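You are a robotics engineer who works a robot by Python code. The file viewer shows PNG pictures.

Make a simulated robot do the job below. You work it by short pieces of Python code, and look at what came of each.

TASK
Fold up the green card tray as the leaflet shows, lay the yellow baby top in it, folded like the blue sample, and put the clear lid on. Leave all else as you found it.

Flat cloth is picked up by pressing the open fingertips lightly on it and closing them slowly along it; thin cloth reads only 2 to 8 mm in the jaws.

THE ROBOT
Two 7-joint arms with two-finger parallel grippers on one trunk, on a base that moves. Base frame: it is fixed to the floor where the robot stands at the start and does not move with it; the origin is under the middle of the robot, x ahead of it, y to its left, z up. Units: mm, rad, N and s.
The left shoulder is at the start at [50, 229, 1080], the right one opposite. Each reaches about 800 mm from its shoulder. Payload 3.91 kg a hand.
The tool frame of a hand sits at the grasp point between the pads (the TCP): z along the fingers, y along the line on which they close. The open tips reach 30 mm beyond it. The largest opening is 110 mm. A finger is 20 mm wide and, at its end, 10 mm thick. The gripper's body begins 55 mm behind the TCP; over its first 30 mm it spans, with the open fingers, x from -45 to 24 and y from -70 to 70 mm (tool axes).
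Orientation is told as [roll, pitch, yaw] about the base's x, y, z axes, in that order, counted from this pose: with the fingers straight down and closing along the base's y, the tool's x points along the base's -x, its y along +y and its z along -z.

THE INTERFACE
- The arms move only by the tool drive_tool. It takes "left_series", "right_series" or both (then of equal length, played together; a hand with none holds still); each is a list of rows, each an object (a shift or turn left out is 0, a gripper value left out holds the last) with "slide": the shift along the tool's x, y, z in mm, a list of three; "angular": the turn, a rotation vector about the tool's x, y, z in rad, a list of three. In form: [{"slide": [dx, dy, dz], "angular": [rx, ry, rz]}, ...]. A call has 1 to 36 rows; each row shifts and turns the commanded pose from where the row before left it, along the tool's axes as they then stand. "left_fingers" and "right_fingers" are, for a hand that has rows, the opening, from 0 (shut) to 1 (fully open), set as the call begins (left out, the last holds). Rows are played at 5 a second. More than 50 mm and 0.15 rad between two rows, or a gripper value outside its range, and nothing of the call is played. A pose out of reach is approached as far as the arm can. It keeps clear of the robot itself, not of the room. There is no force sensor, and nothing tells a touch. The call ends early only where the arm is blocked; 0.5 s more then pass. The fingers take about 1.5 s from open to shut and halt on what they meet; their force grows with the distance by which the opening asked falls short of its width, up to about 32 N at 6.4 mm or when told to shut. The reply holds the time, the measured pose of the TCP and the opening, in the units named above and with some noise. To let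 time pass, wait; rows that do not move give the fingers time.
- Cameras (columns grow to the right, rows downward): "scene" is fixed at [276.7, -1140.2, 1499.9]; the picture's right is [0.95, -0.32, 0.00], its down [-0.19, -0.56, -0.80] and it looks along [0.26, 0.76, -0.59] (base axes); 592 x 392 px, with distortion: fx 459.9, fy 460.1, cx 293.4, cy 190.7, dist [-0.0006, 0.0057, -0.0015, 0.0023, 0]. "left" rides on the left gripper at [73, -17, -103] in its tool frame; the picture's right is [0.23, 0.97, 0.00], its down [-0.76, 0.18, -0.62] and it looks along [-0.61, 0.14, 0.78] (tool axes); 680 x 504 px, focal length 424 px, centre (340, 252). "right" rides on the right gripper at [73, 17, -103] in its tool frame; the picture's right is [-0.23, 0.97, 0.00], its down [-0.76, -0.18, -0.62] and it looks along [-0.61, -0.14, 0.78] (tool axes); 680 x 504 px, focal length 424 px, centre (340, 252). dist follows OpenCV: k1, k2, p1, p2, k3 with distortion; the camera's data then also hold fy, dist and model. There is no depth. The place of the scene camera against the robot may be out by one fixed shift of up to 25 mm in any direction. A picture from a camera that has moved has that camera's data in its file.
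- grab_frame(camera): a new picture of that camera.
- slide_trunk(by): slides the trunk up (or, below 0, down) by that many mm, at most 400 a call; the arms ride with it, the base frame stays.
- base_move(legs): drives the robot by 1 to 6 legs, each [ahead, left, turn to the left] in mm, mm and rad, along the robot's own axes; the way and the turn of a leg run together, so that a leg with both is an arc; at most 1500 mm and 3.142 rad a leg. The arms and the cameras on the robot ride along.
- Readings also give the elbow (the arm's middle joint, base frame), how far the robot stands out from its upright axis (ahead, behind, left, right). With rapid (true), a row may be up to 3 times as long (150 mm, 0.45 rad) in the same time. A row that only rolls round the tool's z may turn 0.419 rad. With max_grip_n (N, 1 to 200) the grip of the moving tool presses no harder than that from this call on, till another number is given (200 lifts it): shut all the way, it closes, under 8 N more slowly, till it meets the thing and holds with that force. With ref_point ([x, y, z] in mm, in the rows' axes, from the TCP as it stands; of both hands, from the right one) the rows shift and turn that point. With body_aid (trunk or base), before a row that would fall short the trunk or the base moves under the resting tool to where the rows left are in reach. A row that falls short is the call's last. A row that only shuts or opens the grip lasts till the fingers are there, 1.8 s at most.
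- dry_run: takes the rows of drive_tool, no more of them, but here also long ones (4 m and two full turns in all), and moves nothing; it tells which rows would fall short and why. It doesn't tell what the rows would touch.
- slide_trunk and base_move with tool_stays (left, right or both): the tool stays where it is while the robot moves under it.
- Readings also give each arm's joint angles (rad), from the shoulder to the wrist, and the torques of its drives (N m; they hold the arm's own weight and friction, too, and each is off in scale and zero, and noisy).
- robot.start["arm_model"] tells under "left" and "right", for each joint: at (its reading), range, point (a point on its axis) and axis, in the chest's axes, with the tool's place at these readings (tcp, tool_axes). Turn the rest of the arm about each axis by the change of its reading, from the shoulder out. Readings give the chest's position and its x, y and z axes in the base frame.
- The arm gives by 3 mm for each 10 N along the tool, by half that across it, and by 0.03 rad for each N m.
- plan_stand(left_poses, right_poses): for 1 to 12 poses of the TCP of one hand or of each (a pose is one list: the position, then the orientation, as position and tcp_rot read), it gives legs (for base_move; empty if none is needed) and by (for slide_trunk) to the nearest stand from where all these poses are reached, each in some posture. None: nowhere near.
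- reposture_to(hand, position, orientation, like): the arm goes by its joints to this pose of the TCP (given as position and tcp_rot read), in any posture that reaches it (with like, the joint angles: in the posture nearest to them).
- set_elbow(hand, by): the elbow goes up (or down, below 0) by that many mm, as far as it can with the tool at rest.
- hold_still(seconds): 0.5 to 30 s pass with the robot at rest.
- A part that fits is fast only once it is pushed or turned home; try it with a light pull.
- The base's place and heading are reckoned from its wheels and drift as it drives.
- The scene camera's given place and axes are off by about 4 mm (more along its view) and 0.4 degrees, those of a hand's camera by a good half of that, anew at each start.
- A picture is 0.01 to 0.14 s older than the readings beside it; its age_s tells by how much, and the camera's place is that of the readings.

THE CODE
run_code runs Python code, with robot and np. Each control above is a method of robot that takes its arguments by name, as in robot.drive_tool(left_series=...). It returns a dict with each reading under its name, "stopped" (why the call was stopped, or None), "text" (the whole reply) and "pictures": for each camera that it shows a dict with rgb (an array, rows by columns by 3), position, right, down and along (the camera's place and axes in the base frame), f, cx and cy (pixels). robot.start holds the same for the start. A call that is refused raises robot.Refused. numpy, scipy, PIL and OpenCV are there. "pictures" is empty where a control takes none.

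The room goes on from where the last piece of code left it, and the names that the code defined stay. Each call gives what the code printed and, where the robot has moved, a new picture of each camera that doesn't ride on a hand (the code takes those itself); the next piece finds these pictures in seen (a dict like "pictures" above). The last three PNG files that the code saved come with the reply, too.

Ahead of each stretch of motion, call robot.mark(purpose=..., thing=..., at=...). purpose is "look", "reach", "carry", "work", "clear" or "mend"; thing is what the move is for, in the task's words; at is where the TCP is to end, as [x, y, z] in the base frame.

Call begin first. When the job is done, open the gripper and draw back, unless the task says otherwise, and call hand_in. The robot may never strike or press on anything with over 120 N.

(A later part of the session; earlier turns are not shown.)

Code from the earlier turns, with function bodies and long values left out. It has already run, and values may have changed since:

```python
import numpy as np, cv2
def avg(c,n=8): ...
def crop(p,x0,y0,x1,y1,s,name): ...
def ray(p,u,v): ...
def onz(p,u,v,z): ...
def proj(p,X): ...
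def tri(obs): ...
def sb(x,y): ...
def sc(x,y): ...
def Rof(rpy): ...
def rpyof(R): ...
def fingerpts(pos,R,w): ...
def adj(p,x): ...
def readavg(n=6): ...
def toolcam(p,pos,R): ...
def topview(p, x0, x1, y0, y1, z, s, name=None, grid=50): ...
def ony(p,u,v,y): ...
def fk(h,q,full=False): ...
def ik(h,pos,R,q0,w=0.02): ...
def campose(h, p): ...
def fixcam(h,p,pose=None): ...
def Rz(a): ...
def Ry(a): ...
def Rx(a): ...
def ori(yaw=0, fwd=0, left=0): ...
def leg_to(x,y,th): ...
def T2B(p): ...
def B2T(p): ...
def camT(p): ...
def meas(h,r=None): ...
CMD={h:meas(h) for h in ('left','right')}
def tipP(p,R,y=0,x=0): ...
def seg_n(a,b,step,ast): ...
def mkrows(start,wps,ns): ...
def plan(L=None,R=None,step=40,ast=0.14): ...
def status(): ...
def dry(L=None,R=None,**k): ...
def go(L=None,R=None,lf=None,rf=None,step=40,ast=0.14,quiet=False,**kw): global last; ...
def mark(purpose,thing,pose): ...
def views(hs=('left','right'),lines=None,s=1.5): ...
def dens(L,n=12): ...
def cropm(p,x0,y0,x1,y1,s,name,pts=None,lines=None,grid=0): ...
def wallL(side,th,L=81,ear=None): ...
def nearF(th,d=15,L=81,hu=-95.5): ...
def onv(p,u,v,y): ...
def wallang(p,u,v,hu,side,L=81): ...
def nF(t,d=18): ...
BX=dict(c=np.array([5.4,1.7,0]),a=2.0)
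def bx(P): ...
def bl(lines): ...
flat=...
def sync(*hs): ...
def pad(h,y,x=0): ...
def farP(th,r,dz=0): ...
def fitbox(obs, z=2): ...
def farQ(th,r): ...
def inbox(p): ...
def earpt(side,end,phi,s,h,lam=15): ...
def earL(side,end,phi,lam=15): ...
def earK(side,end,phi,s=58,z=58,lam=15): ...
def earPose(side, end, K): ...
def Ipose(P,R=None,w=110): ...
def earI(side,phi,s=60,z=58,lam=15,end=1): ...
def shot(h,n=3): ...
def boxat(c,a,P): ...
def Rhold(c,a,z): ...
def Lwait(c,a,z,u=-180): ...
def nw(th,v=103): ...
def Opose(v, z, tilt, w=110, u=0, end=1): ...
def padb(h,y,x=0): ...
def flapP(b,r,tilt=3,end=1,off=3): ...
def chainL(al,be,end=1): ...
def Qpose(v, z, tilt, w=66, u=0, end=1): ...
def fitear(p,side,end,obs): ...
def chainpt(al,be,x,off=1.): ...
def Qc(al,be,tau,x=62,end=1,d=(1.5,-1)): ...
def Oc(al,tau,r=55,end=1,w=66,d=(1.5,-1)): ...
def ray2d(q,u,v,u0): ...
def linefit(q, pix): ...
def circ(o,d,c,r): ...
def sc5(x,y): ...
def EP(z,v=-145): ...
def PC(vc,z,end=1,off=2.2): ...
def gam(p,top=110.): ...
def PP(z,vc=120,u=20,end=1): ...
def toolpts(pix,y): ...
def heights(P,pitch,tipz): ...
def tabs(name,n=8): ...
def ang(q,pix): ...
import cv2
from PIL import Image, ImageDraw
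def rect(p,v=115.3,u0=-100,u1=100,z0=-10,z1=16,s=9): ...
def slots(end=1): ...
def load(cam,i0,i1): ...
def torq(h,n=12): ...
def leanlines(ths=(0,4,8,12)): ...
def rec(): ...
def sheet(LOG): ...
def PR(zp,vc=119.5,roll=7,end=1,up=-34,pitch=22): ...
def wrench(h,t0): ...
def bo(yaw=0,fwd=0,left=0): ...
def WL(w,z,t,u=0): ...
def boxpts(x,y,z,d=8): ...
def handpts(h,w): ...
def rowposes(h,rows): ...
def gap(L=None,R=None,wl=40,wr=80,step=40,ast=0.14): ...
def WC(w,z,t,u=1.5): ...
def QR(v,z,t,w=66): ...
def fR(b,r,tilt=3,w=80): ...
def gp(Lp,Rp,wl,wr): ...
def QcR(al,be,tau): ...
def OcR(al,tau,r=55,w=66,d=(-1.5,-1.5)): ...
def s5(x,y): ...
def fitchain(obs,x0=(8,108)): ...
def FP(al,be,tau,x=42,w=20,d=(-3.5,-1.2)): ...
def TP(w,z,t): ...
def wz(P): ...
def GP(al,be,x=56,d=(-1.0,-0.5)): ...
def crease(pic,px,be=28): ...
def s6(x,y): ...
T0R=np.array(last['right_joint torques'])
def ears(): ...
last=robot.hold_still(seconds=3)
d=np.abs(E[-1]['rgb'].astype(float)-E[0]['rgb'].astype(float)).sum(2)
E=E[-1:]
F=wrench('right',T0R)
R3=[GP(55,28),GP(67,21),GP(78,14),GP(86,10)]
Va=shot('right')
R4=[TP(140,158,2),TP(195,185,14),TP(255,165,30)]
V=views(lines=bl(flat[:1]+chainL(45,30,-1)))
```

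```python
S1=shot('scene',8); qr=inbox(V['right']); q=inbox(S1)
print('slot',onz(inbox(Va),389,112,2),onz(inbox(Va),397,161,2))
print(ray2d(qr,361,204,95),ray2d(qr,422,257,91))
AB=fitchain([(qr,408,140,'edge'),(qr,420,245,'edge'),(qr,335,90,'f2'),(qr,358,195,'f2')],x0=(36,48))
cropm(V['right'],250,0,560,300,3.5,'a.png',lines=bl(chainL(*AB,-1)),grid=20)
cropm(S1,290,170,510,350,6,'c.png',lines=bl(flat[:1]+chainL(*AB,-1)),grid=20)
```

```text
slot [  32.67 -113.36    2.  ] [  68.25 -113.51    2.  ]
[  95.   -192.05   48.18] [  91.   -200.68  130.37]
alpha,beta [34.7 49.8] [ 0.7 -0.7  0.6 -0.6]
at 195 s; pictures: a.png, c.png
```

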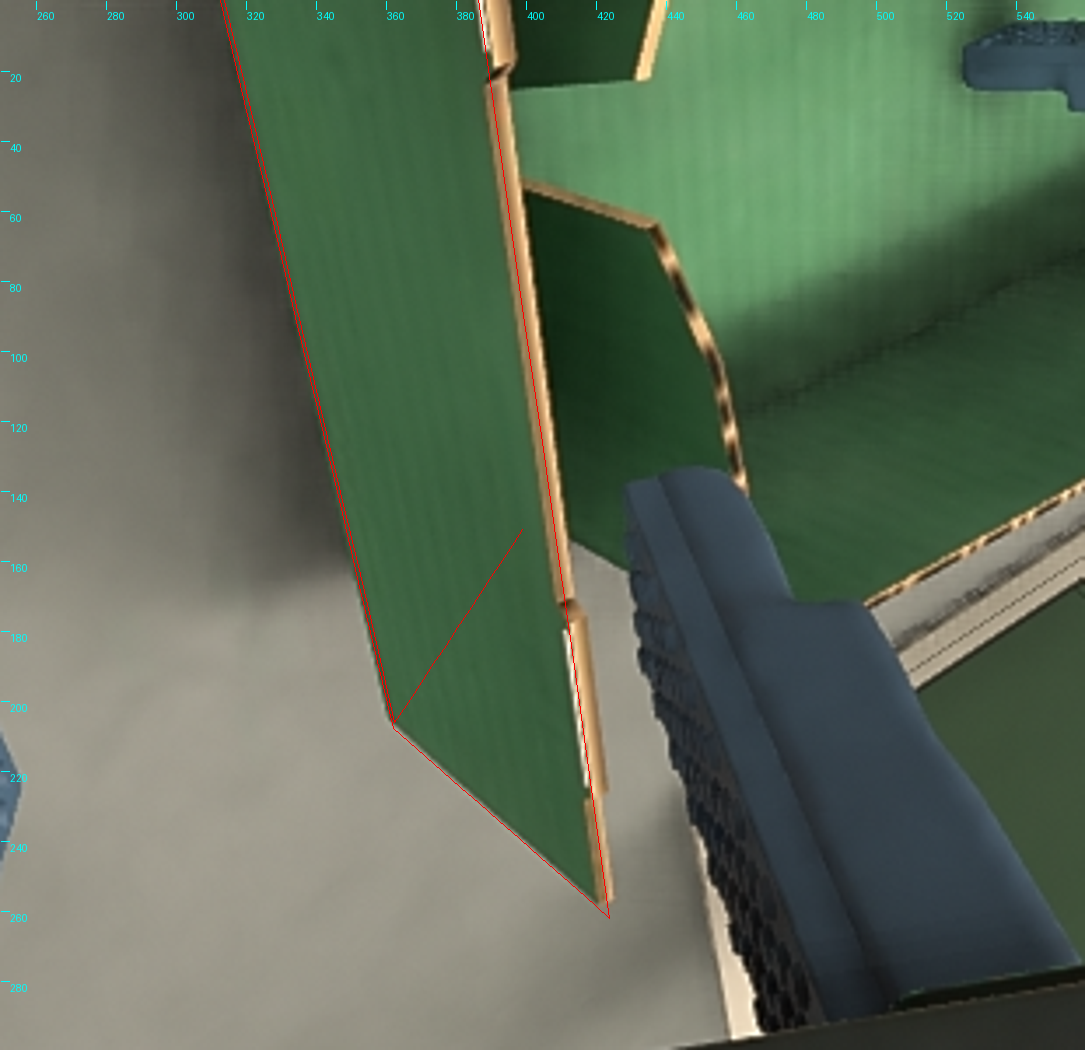

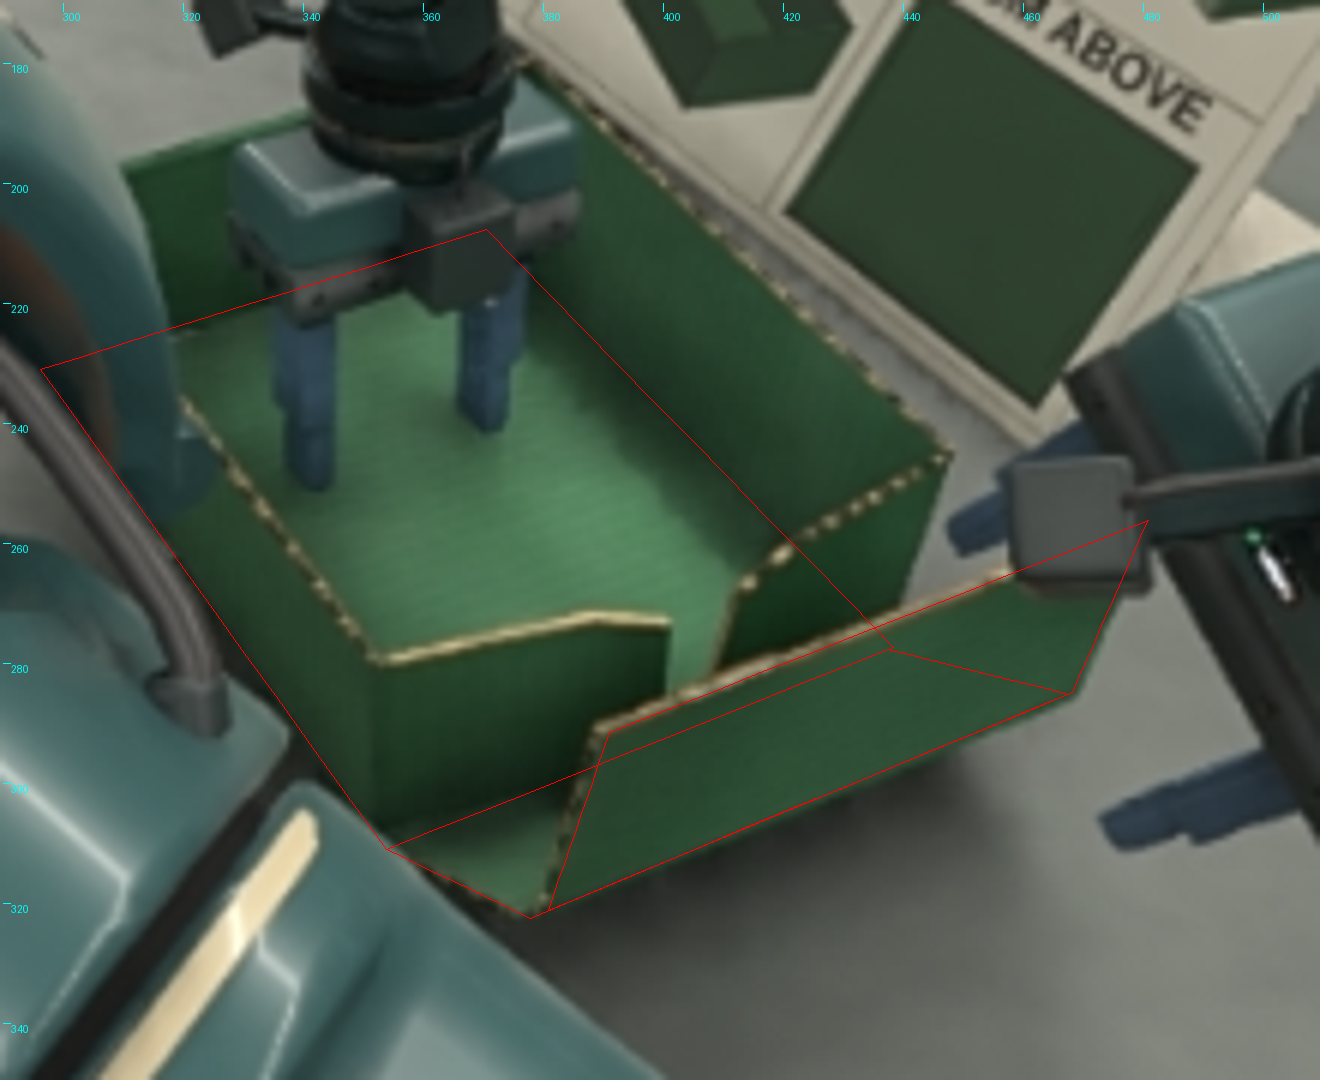

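```python
BX['c']=bx([0,1.5,0])
ap=[TP(252,112,48),TP(226,78,64),TP(192,68,67),Opose(177.5,37,67,w=66,u=3,end=-1)]
up=[OcR(42,66,62),OcR(53,64,57),OcR(66,52),OcR(76,41),OcR(84,28),OcR(87,14),OcR(88,2,52)]
print(gap(None,ap+up,60,66,step=25)); dry(R=ap+up,step=25)
mark('work','right inner wall of the green card tray',up[1])
go(R=ap,step=28,quiet=True); T0R=np.array(last['right_joint torques'])
go(R=up[:2],step=8); print(wrench('right',T0R),padb('right',-33),padb('right',33))
V=views(('right',),lines=bl(flat[:1]+chainL(53,88,-1)))
S1=shot('scene',8); cropm(S1,290,170,510,350,6,'c.png',lines=bl(chainL(53,88,-1)),grid=20)
```

```text
[215, 215, 215, 206, 197, 181, 165, 152, 138, 128, 113, 101, 88, 78, 69, 61, 52, 47, 40, 28, 17]
21 rows
every row is in reach
4 rows t 198.4
left tip [ 20.2 110.1   4.9] err [-1.9 -0.1 11.9] rot [-0.   -0.   -0.01] w 59.9 q [ 1.26  0.5  -1.84  1.5   1.36 -1.08 -0.58]
right tip [ 11.1 -62.2  75.8] err [-1.7 -2.1  1.8] rot [-0. -0. -0.] w 65.8 q [ 0.52  0.7  -0.9   1.53  1.95 -0.88  0.18]
[-4.  -4.3  1.9] [   1.5 -158.8   46.2] [   1.5 -129.8  105.5]
at 198 s; pictures: scene, a.png, c.png
```

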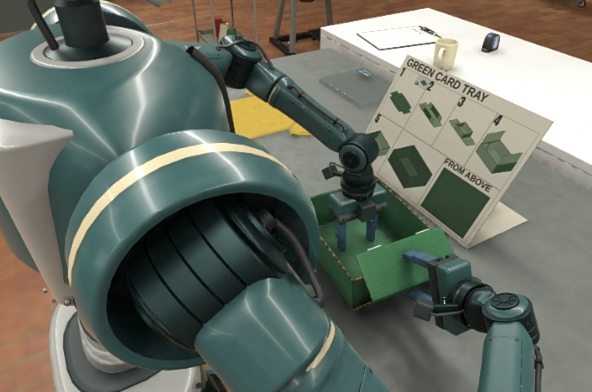

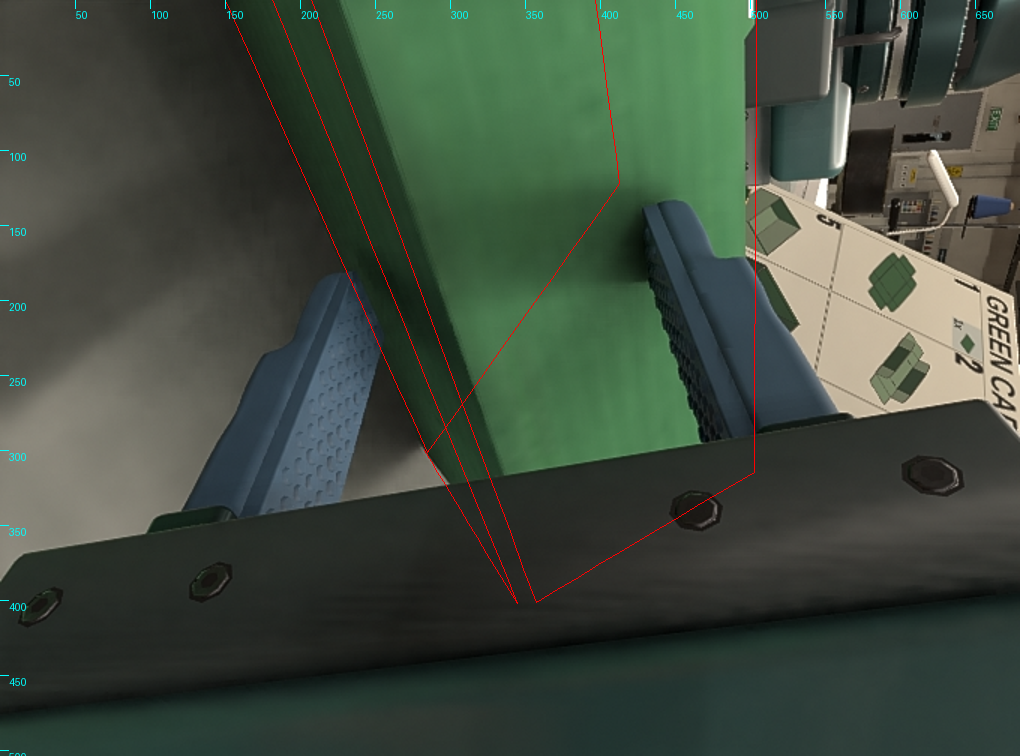

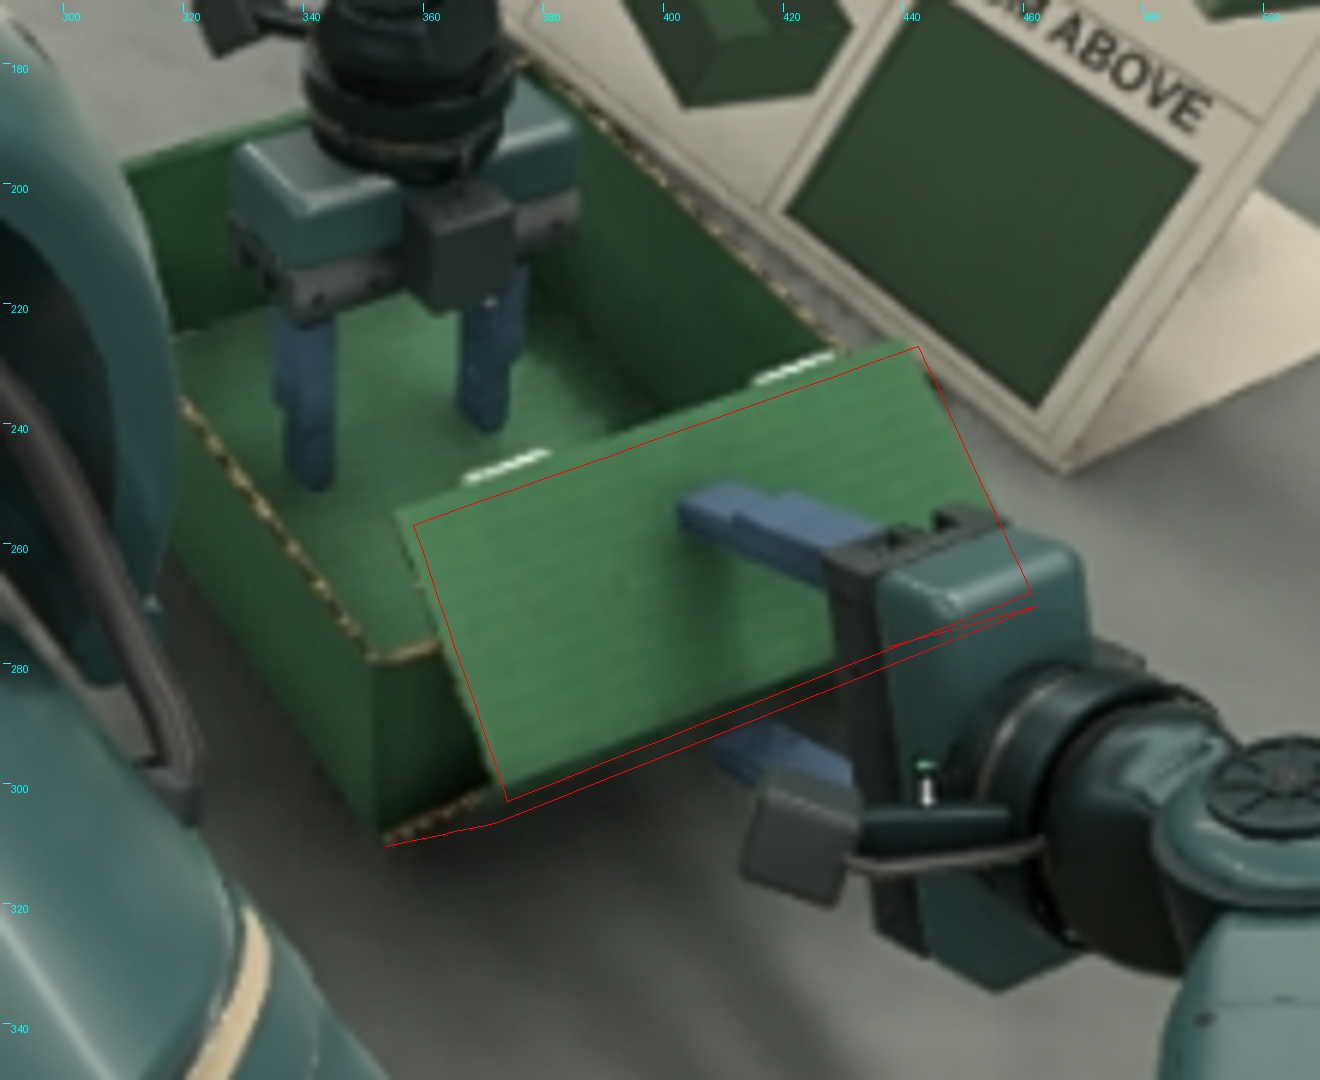

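```python
def rotabout(P,pt_tool,Rw):
    c=P[0]+P[1]@np.array(pt_tool,float); R=Rw@P[1]; return (c-R@np.array(pt_tool,float),R)
Lt=rotabout(CMD['left'],[10,0,30],Rz(BX['a'])@Rx(-8)@Rz(BX['a']).T)
up2=[OcR(66,52),OcR(76,41),OcR(84,28),OcR(87,14),OcR(88,2,52)]
print(gap([Lt],up2,60,66,step=20))
mark('work','right inner wall of the green card tray',up2[-1])
go(L=[Lt],R=up2,step=20); print(wrench('right',T0R),padb('right',-33),padb('right',33))
V=views(('right','left'),lines=bl(flat[:1]+chainL(88,118,-1)))
S1=shot('scene',8); cropm(S1,290,170,510,350,6,'c.png',grid=20)
```

```text
[102, 92, 84, 76, 67, 60, 56, 53, 47, 36]
10 rows t 201.0
left tip [ 20.7 109.8   5.9] err [-1.3 -0.9 11.6] rot [ 0.01  0.   -0.01] w 59.8 q [ 1.22  0.57 -1.78  1.51  1.44 -0.99 -0.69]
right tip [ 13.8 -10.3  52.1] err [-2.3 -0.7 -0.5] rot [-0. -0. -0.] w 65.7 q [ 1.1   0.26 -1.48  1.46  1.13 -1.46  1.27]
[-12.5 -19.6   5.3] [   0.7 -125.3   51.1] [  1.  -59.4  53.1]
at 201 s; pictures: scene, a.png, b.png, c.png
```

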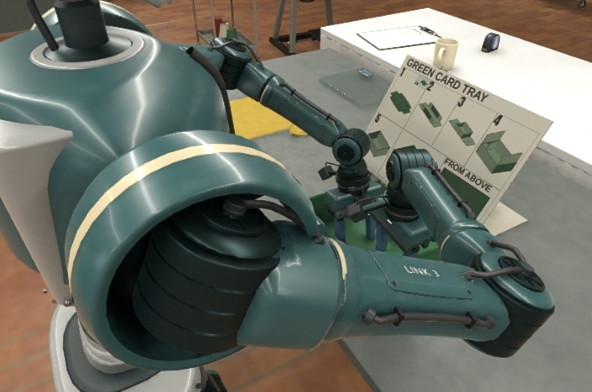

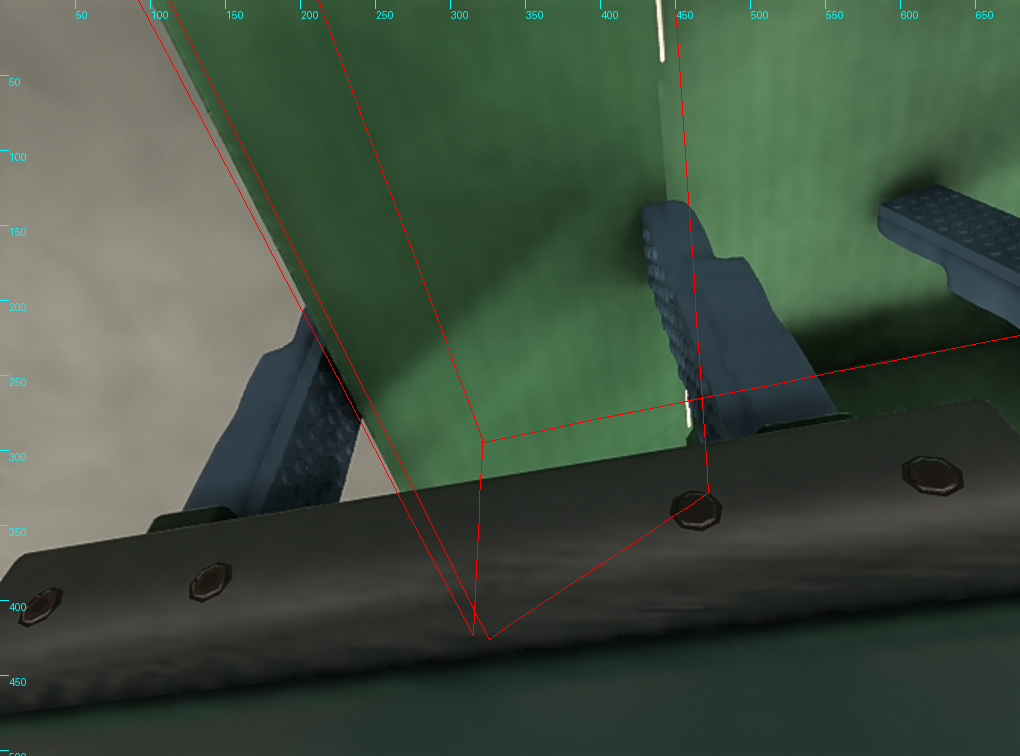

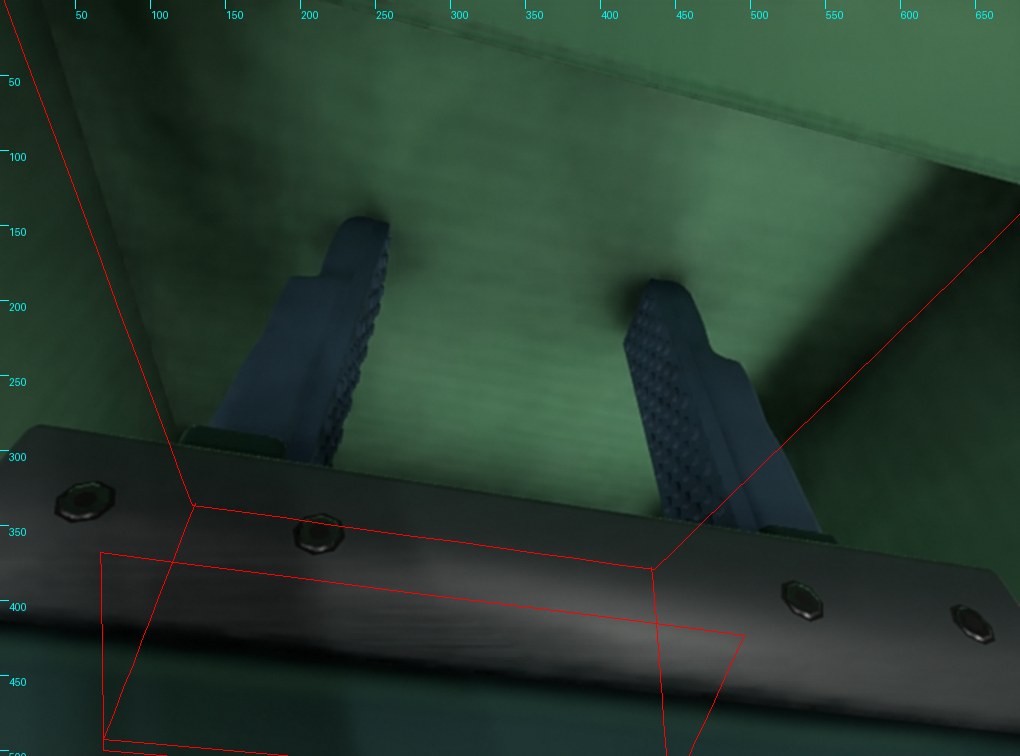

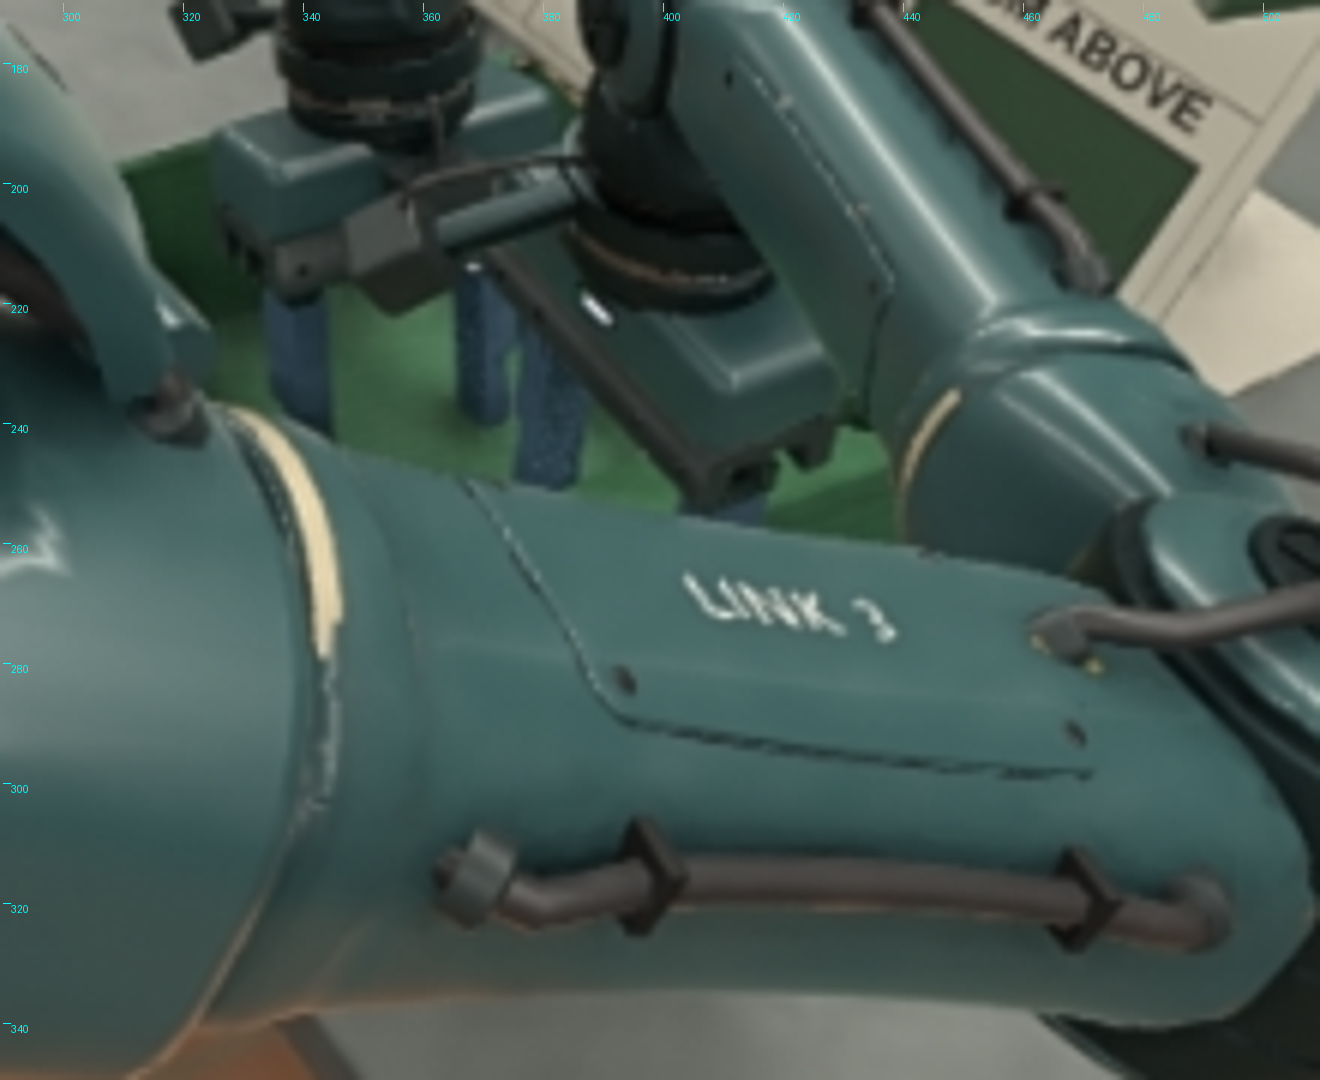

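```python
def PCR(w,z,p,u,roll=0): return tipP(bx([u,-(w-1),z]),Rz(BX['a'])@Rx(-roll)@ori(0,p,0))
mark('work','right inner wall of the green card tray',PR(93,114.5,7,-1))
go(R=[PCR(97,44,5,6)],step=12,quiet=True)
go(R=[PCR(109,32,13,12,2)],rf=44,step=16,quiet=True); print(padb('right',-22),padb('right',22))
Lo=WL(0,30,25,1)
print(gap([Lo],[PR(95,114,6,-1)],110,24,step=16))
go(R=[PR(95,114,6,-1)],rf=25,step=16,quiet=True)
go(L=[WL(-27,14,15,1),Lo],lf=110,step=25); print(padb('right',-12.5),padb('right',12.5))
V=views(('right','left'),lines=bl(flat[:1])+slots(-1))
```

```text
[  10.6 -130.3   34.9] [ 10.7 -86.3  33.5]
[39, 37, 35]
3 rows t 204.3
left tip [19.4 80.4 31.7] err [-0.8 -1.5  1.7] rot [ 0.   -0.01 -0.  ] w 110.1 q [ 1.2   0.64 -1.71  1.56  1.59 -0.89 -0.81]
right tip [ 31.  -40.7  25.2] err [-0.1 -0.3 -0.3] rot [ 0.01  0.   -0.  ] w 25.5 q [ 1.08  0.3  -1.66  1.62  0.68 -1.45  1.51]
[  19.9 -134.    26.5] [  19.9 -109.1   24. ]
at 204 s; pictures: scene, a.png, b.png
```

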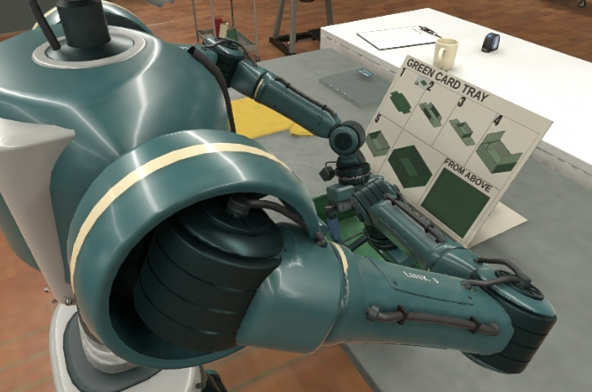

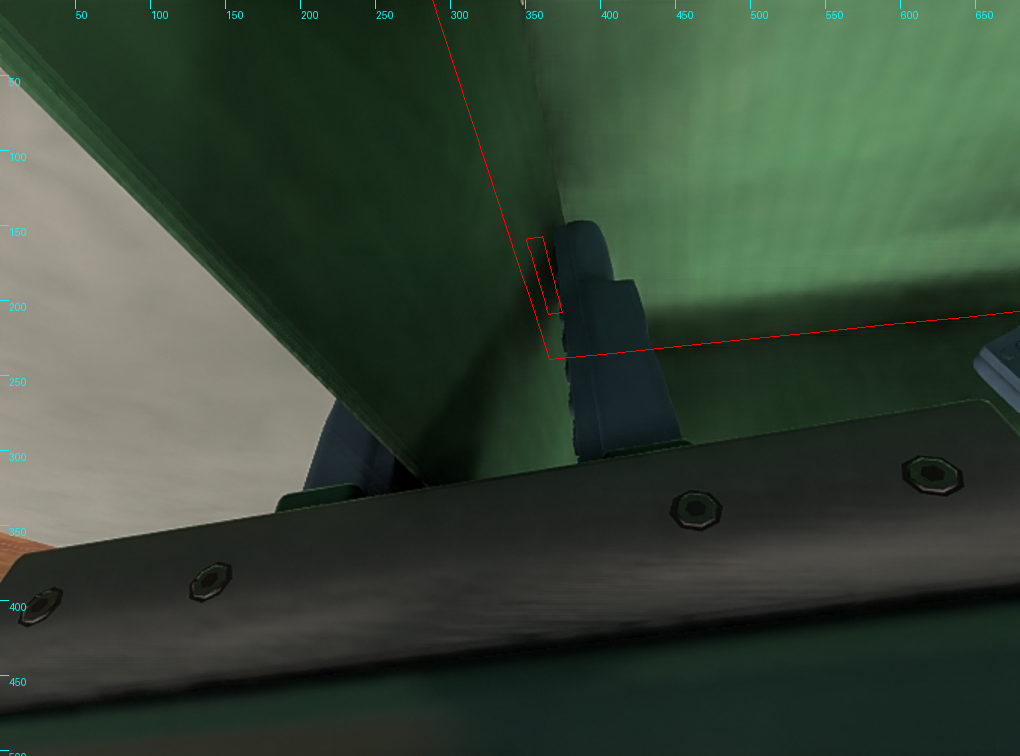

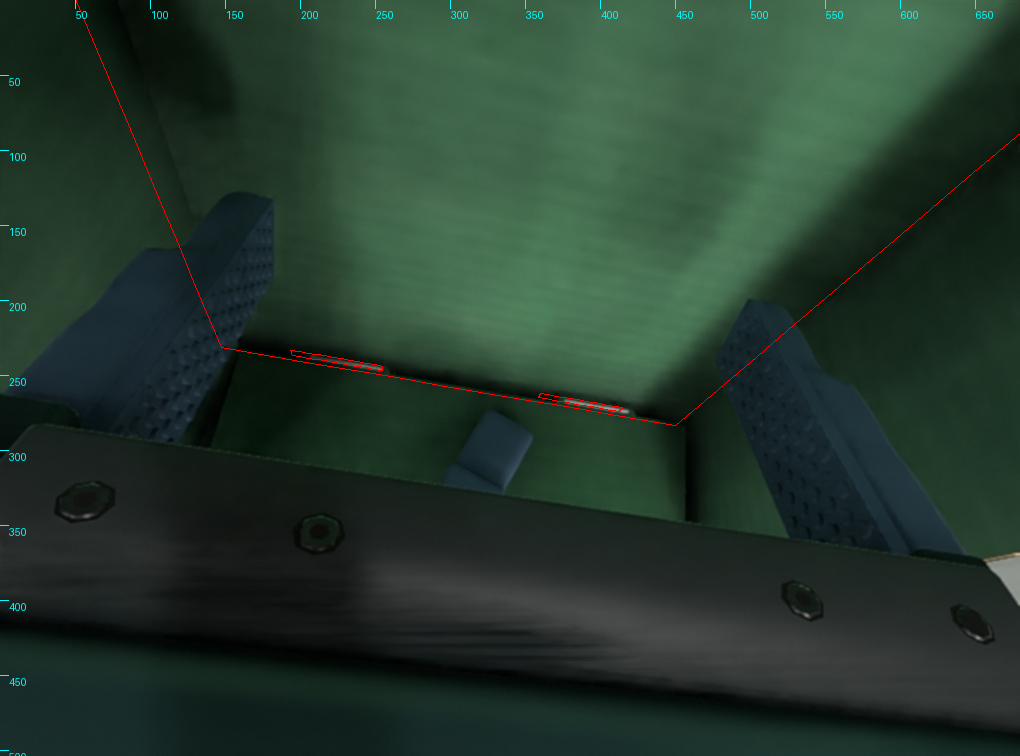

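```python
go(R=[PR(92,115,7,-1,up=-30)]*5,rf=0,max_grip_n=5)
def rectR(p,u0=-80,u1=80,z0=-4,z1=12,s=9):
    U,Z=np.meshgrid(np.arange(u0,u1,1/s),np.arange(z1,z0,-1/(s*2)))
    qq=proj(p,bx(np.stack([U.ravel(),np.full(U.size,-115.3),Z.ravel()],1)))
    return cv2.remap(p['rgb'].astype(np.float32),qq[:,0].reshape(U.shape).astype(np.float32),qq[:,1].reshape(U.shape).astype(np.float32),cv2.INTER_CUBIC)
LR=[]
def recR():
    LR.append((shot('left',6),shot('right',6)))
    A=[]
    for a,b in LR[-4:]: im=rectR(a); A+=[im,np.full((4,im.shape[1],3),255.)]
    Image.fromarray((255*np.clip(np.vstack(A)/120,0,1)**0.6).astype(np.uint8)).save('a.png')
    cropm(gam(LR[-1][1],130.),0,0,480,400,2.5,'c.png',grid=20)
recR(); T0R=np.array(last['right_joint torques'])
```

```text
5 rows t 205.6
left tip [19.2 80.5 31.5] err [-1.  -1.4  1.5] rot [ 0.   -0.01 -0.  ] w 110.1 q [ 1.2   0.63 -1.71  1.56  1.59 -0.89 -0.81]
right tip [ 34.7 -44.5  23.8] err [-0.4 -1.8  1.1] rot [ 0.01 -0.    0.  ] w 24.4 q [ 1.08  0.29 -1.66  1.6   0.69 -1.45  1.49]
at 206 s; pictures: scene, a.png, c.png
```

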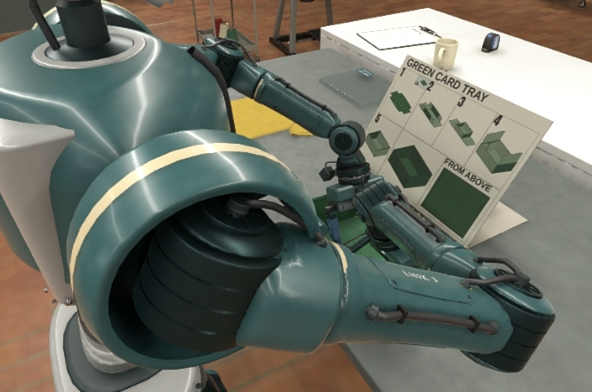

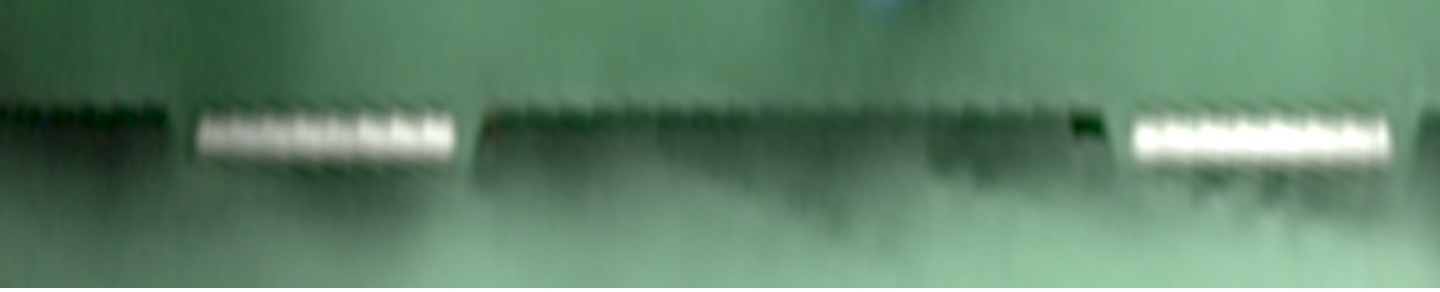

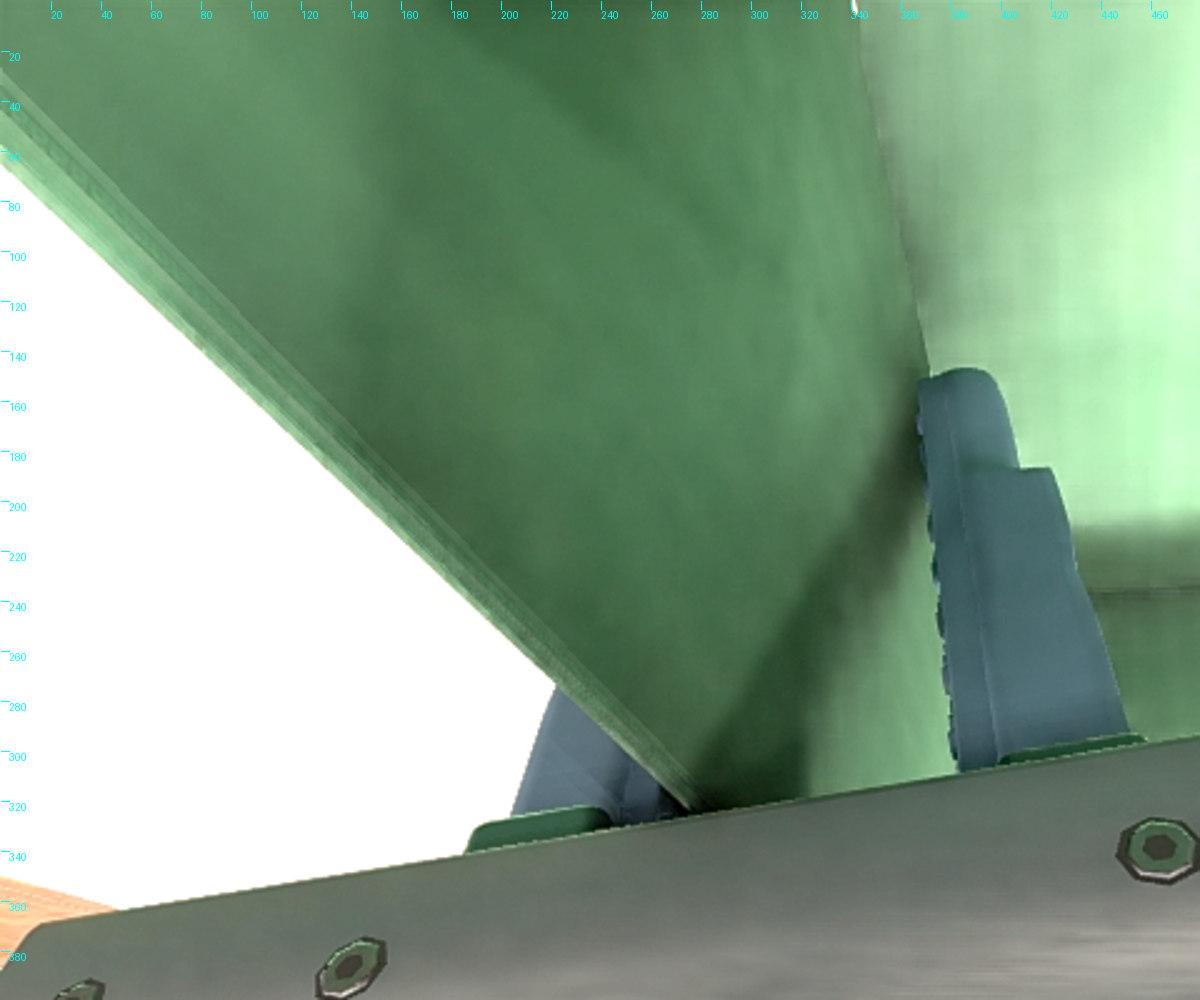

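```python
go(R=[PR(92,115,7,-1,up=-30)]*3,rf=15,max_grip_n=200); recR()
```

```text
3 rows t 207.5
left tip [20.7 81.  32.2] err [ 0.5 -0.9  2.2] rot [ 0.   -0.01 -0.  ] w 110.1 q [ 1.2   0.63 -1.71  1.56  1.59 -0.89 -0.81]
right tip [ 36.  -45.   21.8] err [ 0.9 -2.  -0.9] rot [ 0. -0. -0.] w 28.8 q [ 1.08  0.29 -1.66  1.6   0.68 -1.45  1.5 ]
at 208 s; pictures: scene, a.png, c.png
```

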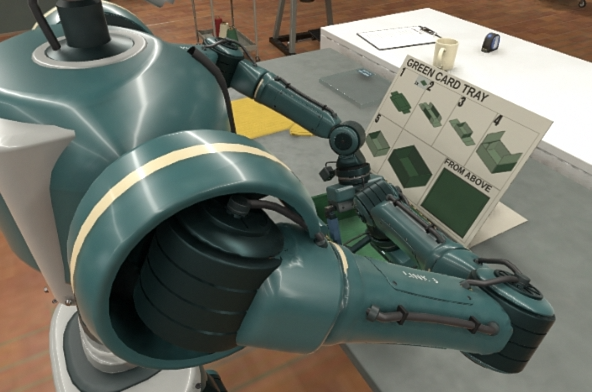

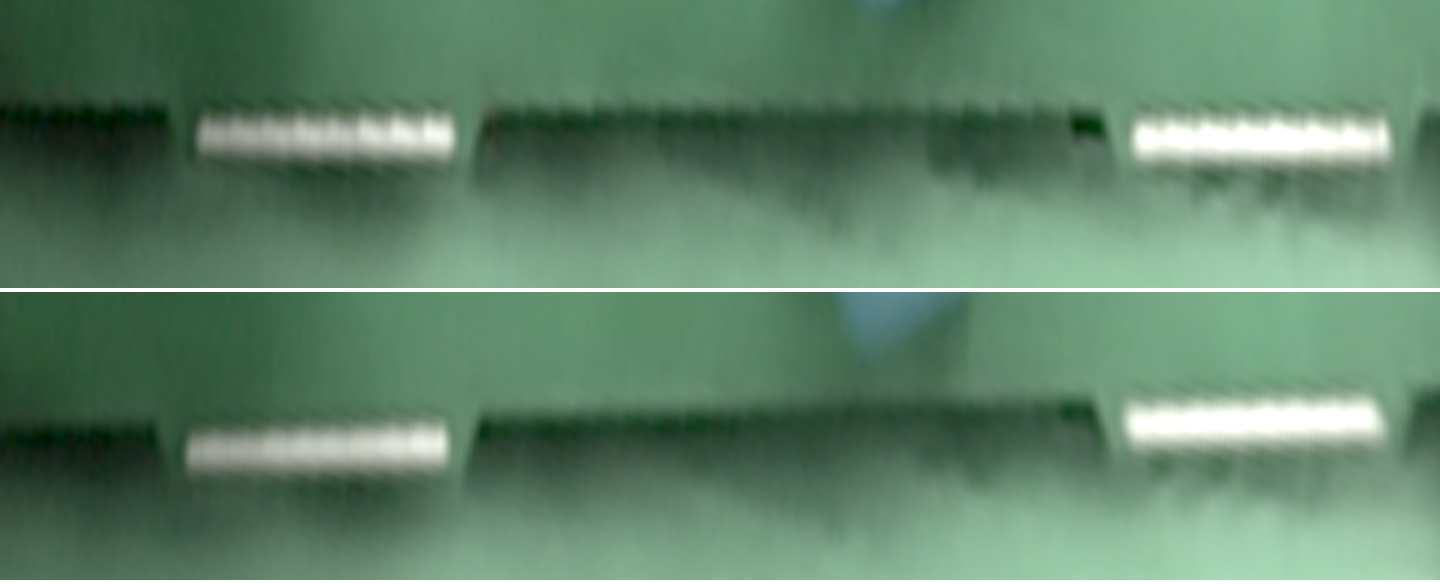

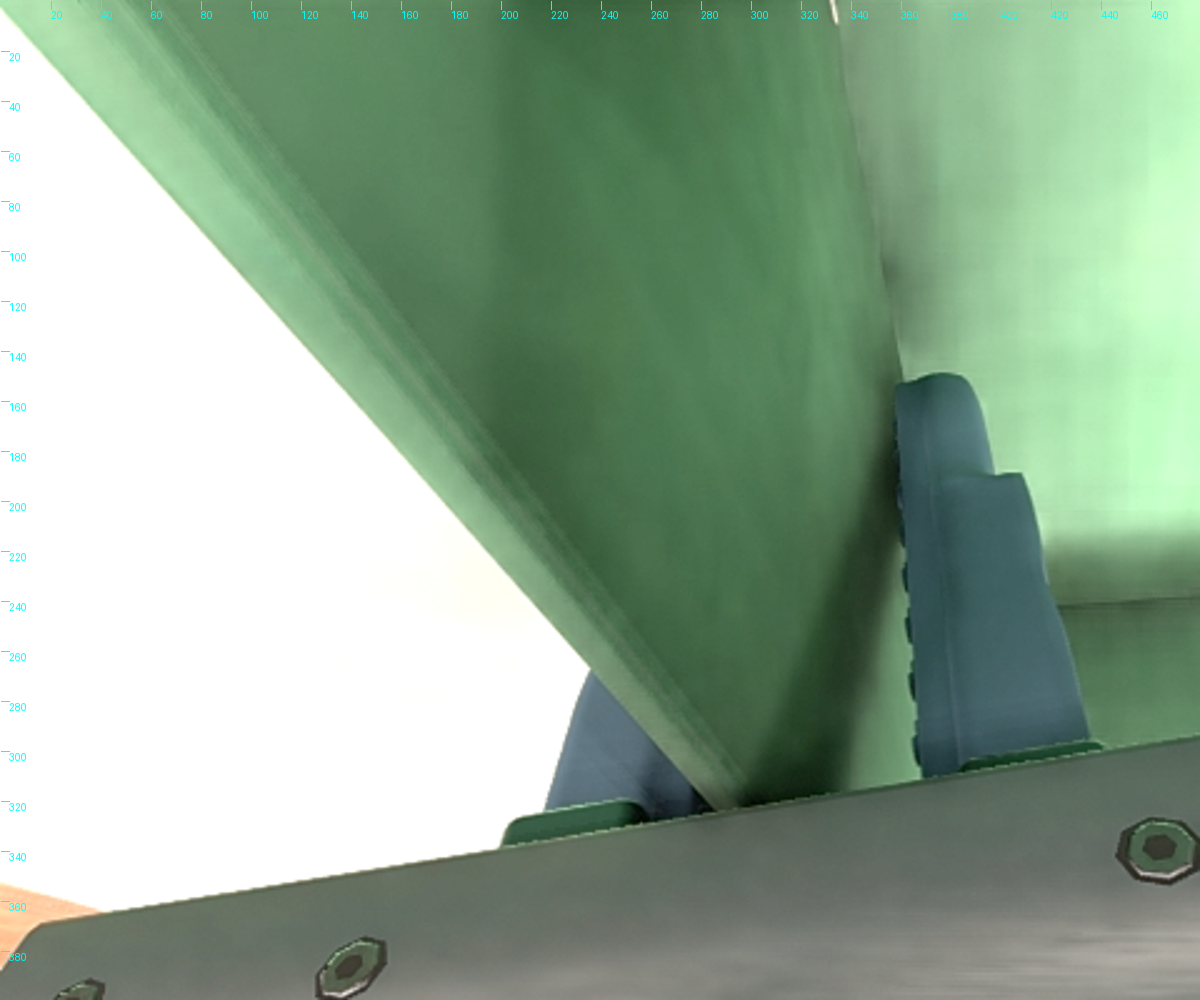

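```python
last=robot.hold_still(seconds=0.5); status(); recR()
print(padb('right',-last['right_grip_width']/2),padb('right',last['right_grip_width']/2))
cropm(gam(LR[-1][0],110.),100,180,520,380,3.5,'b.png',grid=20)
```

```text
left tip [20.6 80.8 32.3] err [ 0.4 -1.1  2.3] rot [ 0.   -0.01 -0.  ] w 110.1 q [ 1.2   0.63 -1.71  1.56  1.59 -0.89 -0.81]
right tip [ 35.6 -44.4  22. ] err [ 0.6 -1.8 -0.7] rot [ 0.01 -0.    0.  ] w 15.8 q [ 1.08  0.29 -1.66  1.6   0.68 -1.44  1.5 ]
[  24.8 -132.9   22.9] [  24.8 -117.1   21.1]
at 209 s; pictures: scene, a.png, c.png, b.png
```

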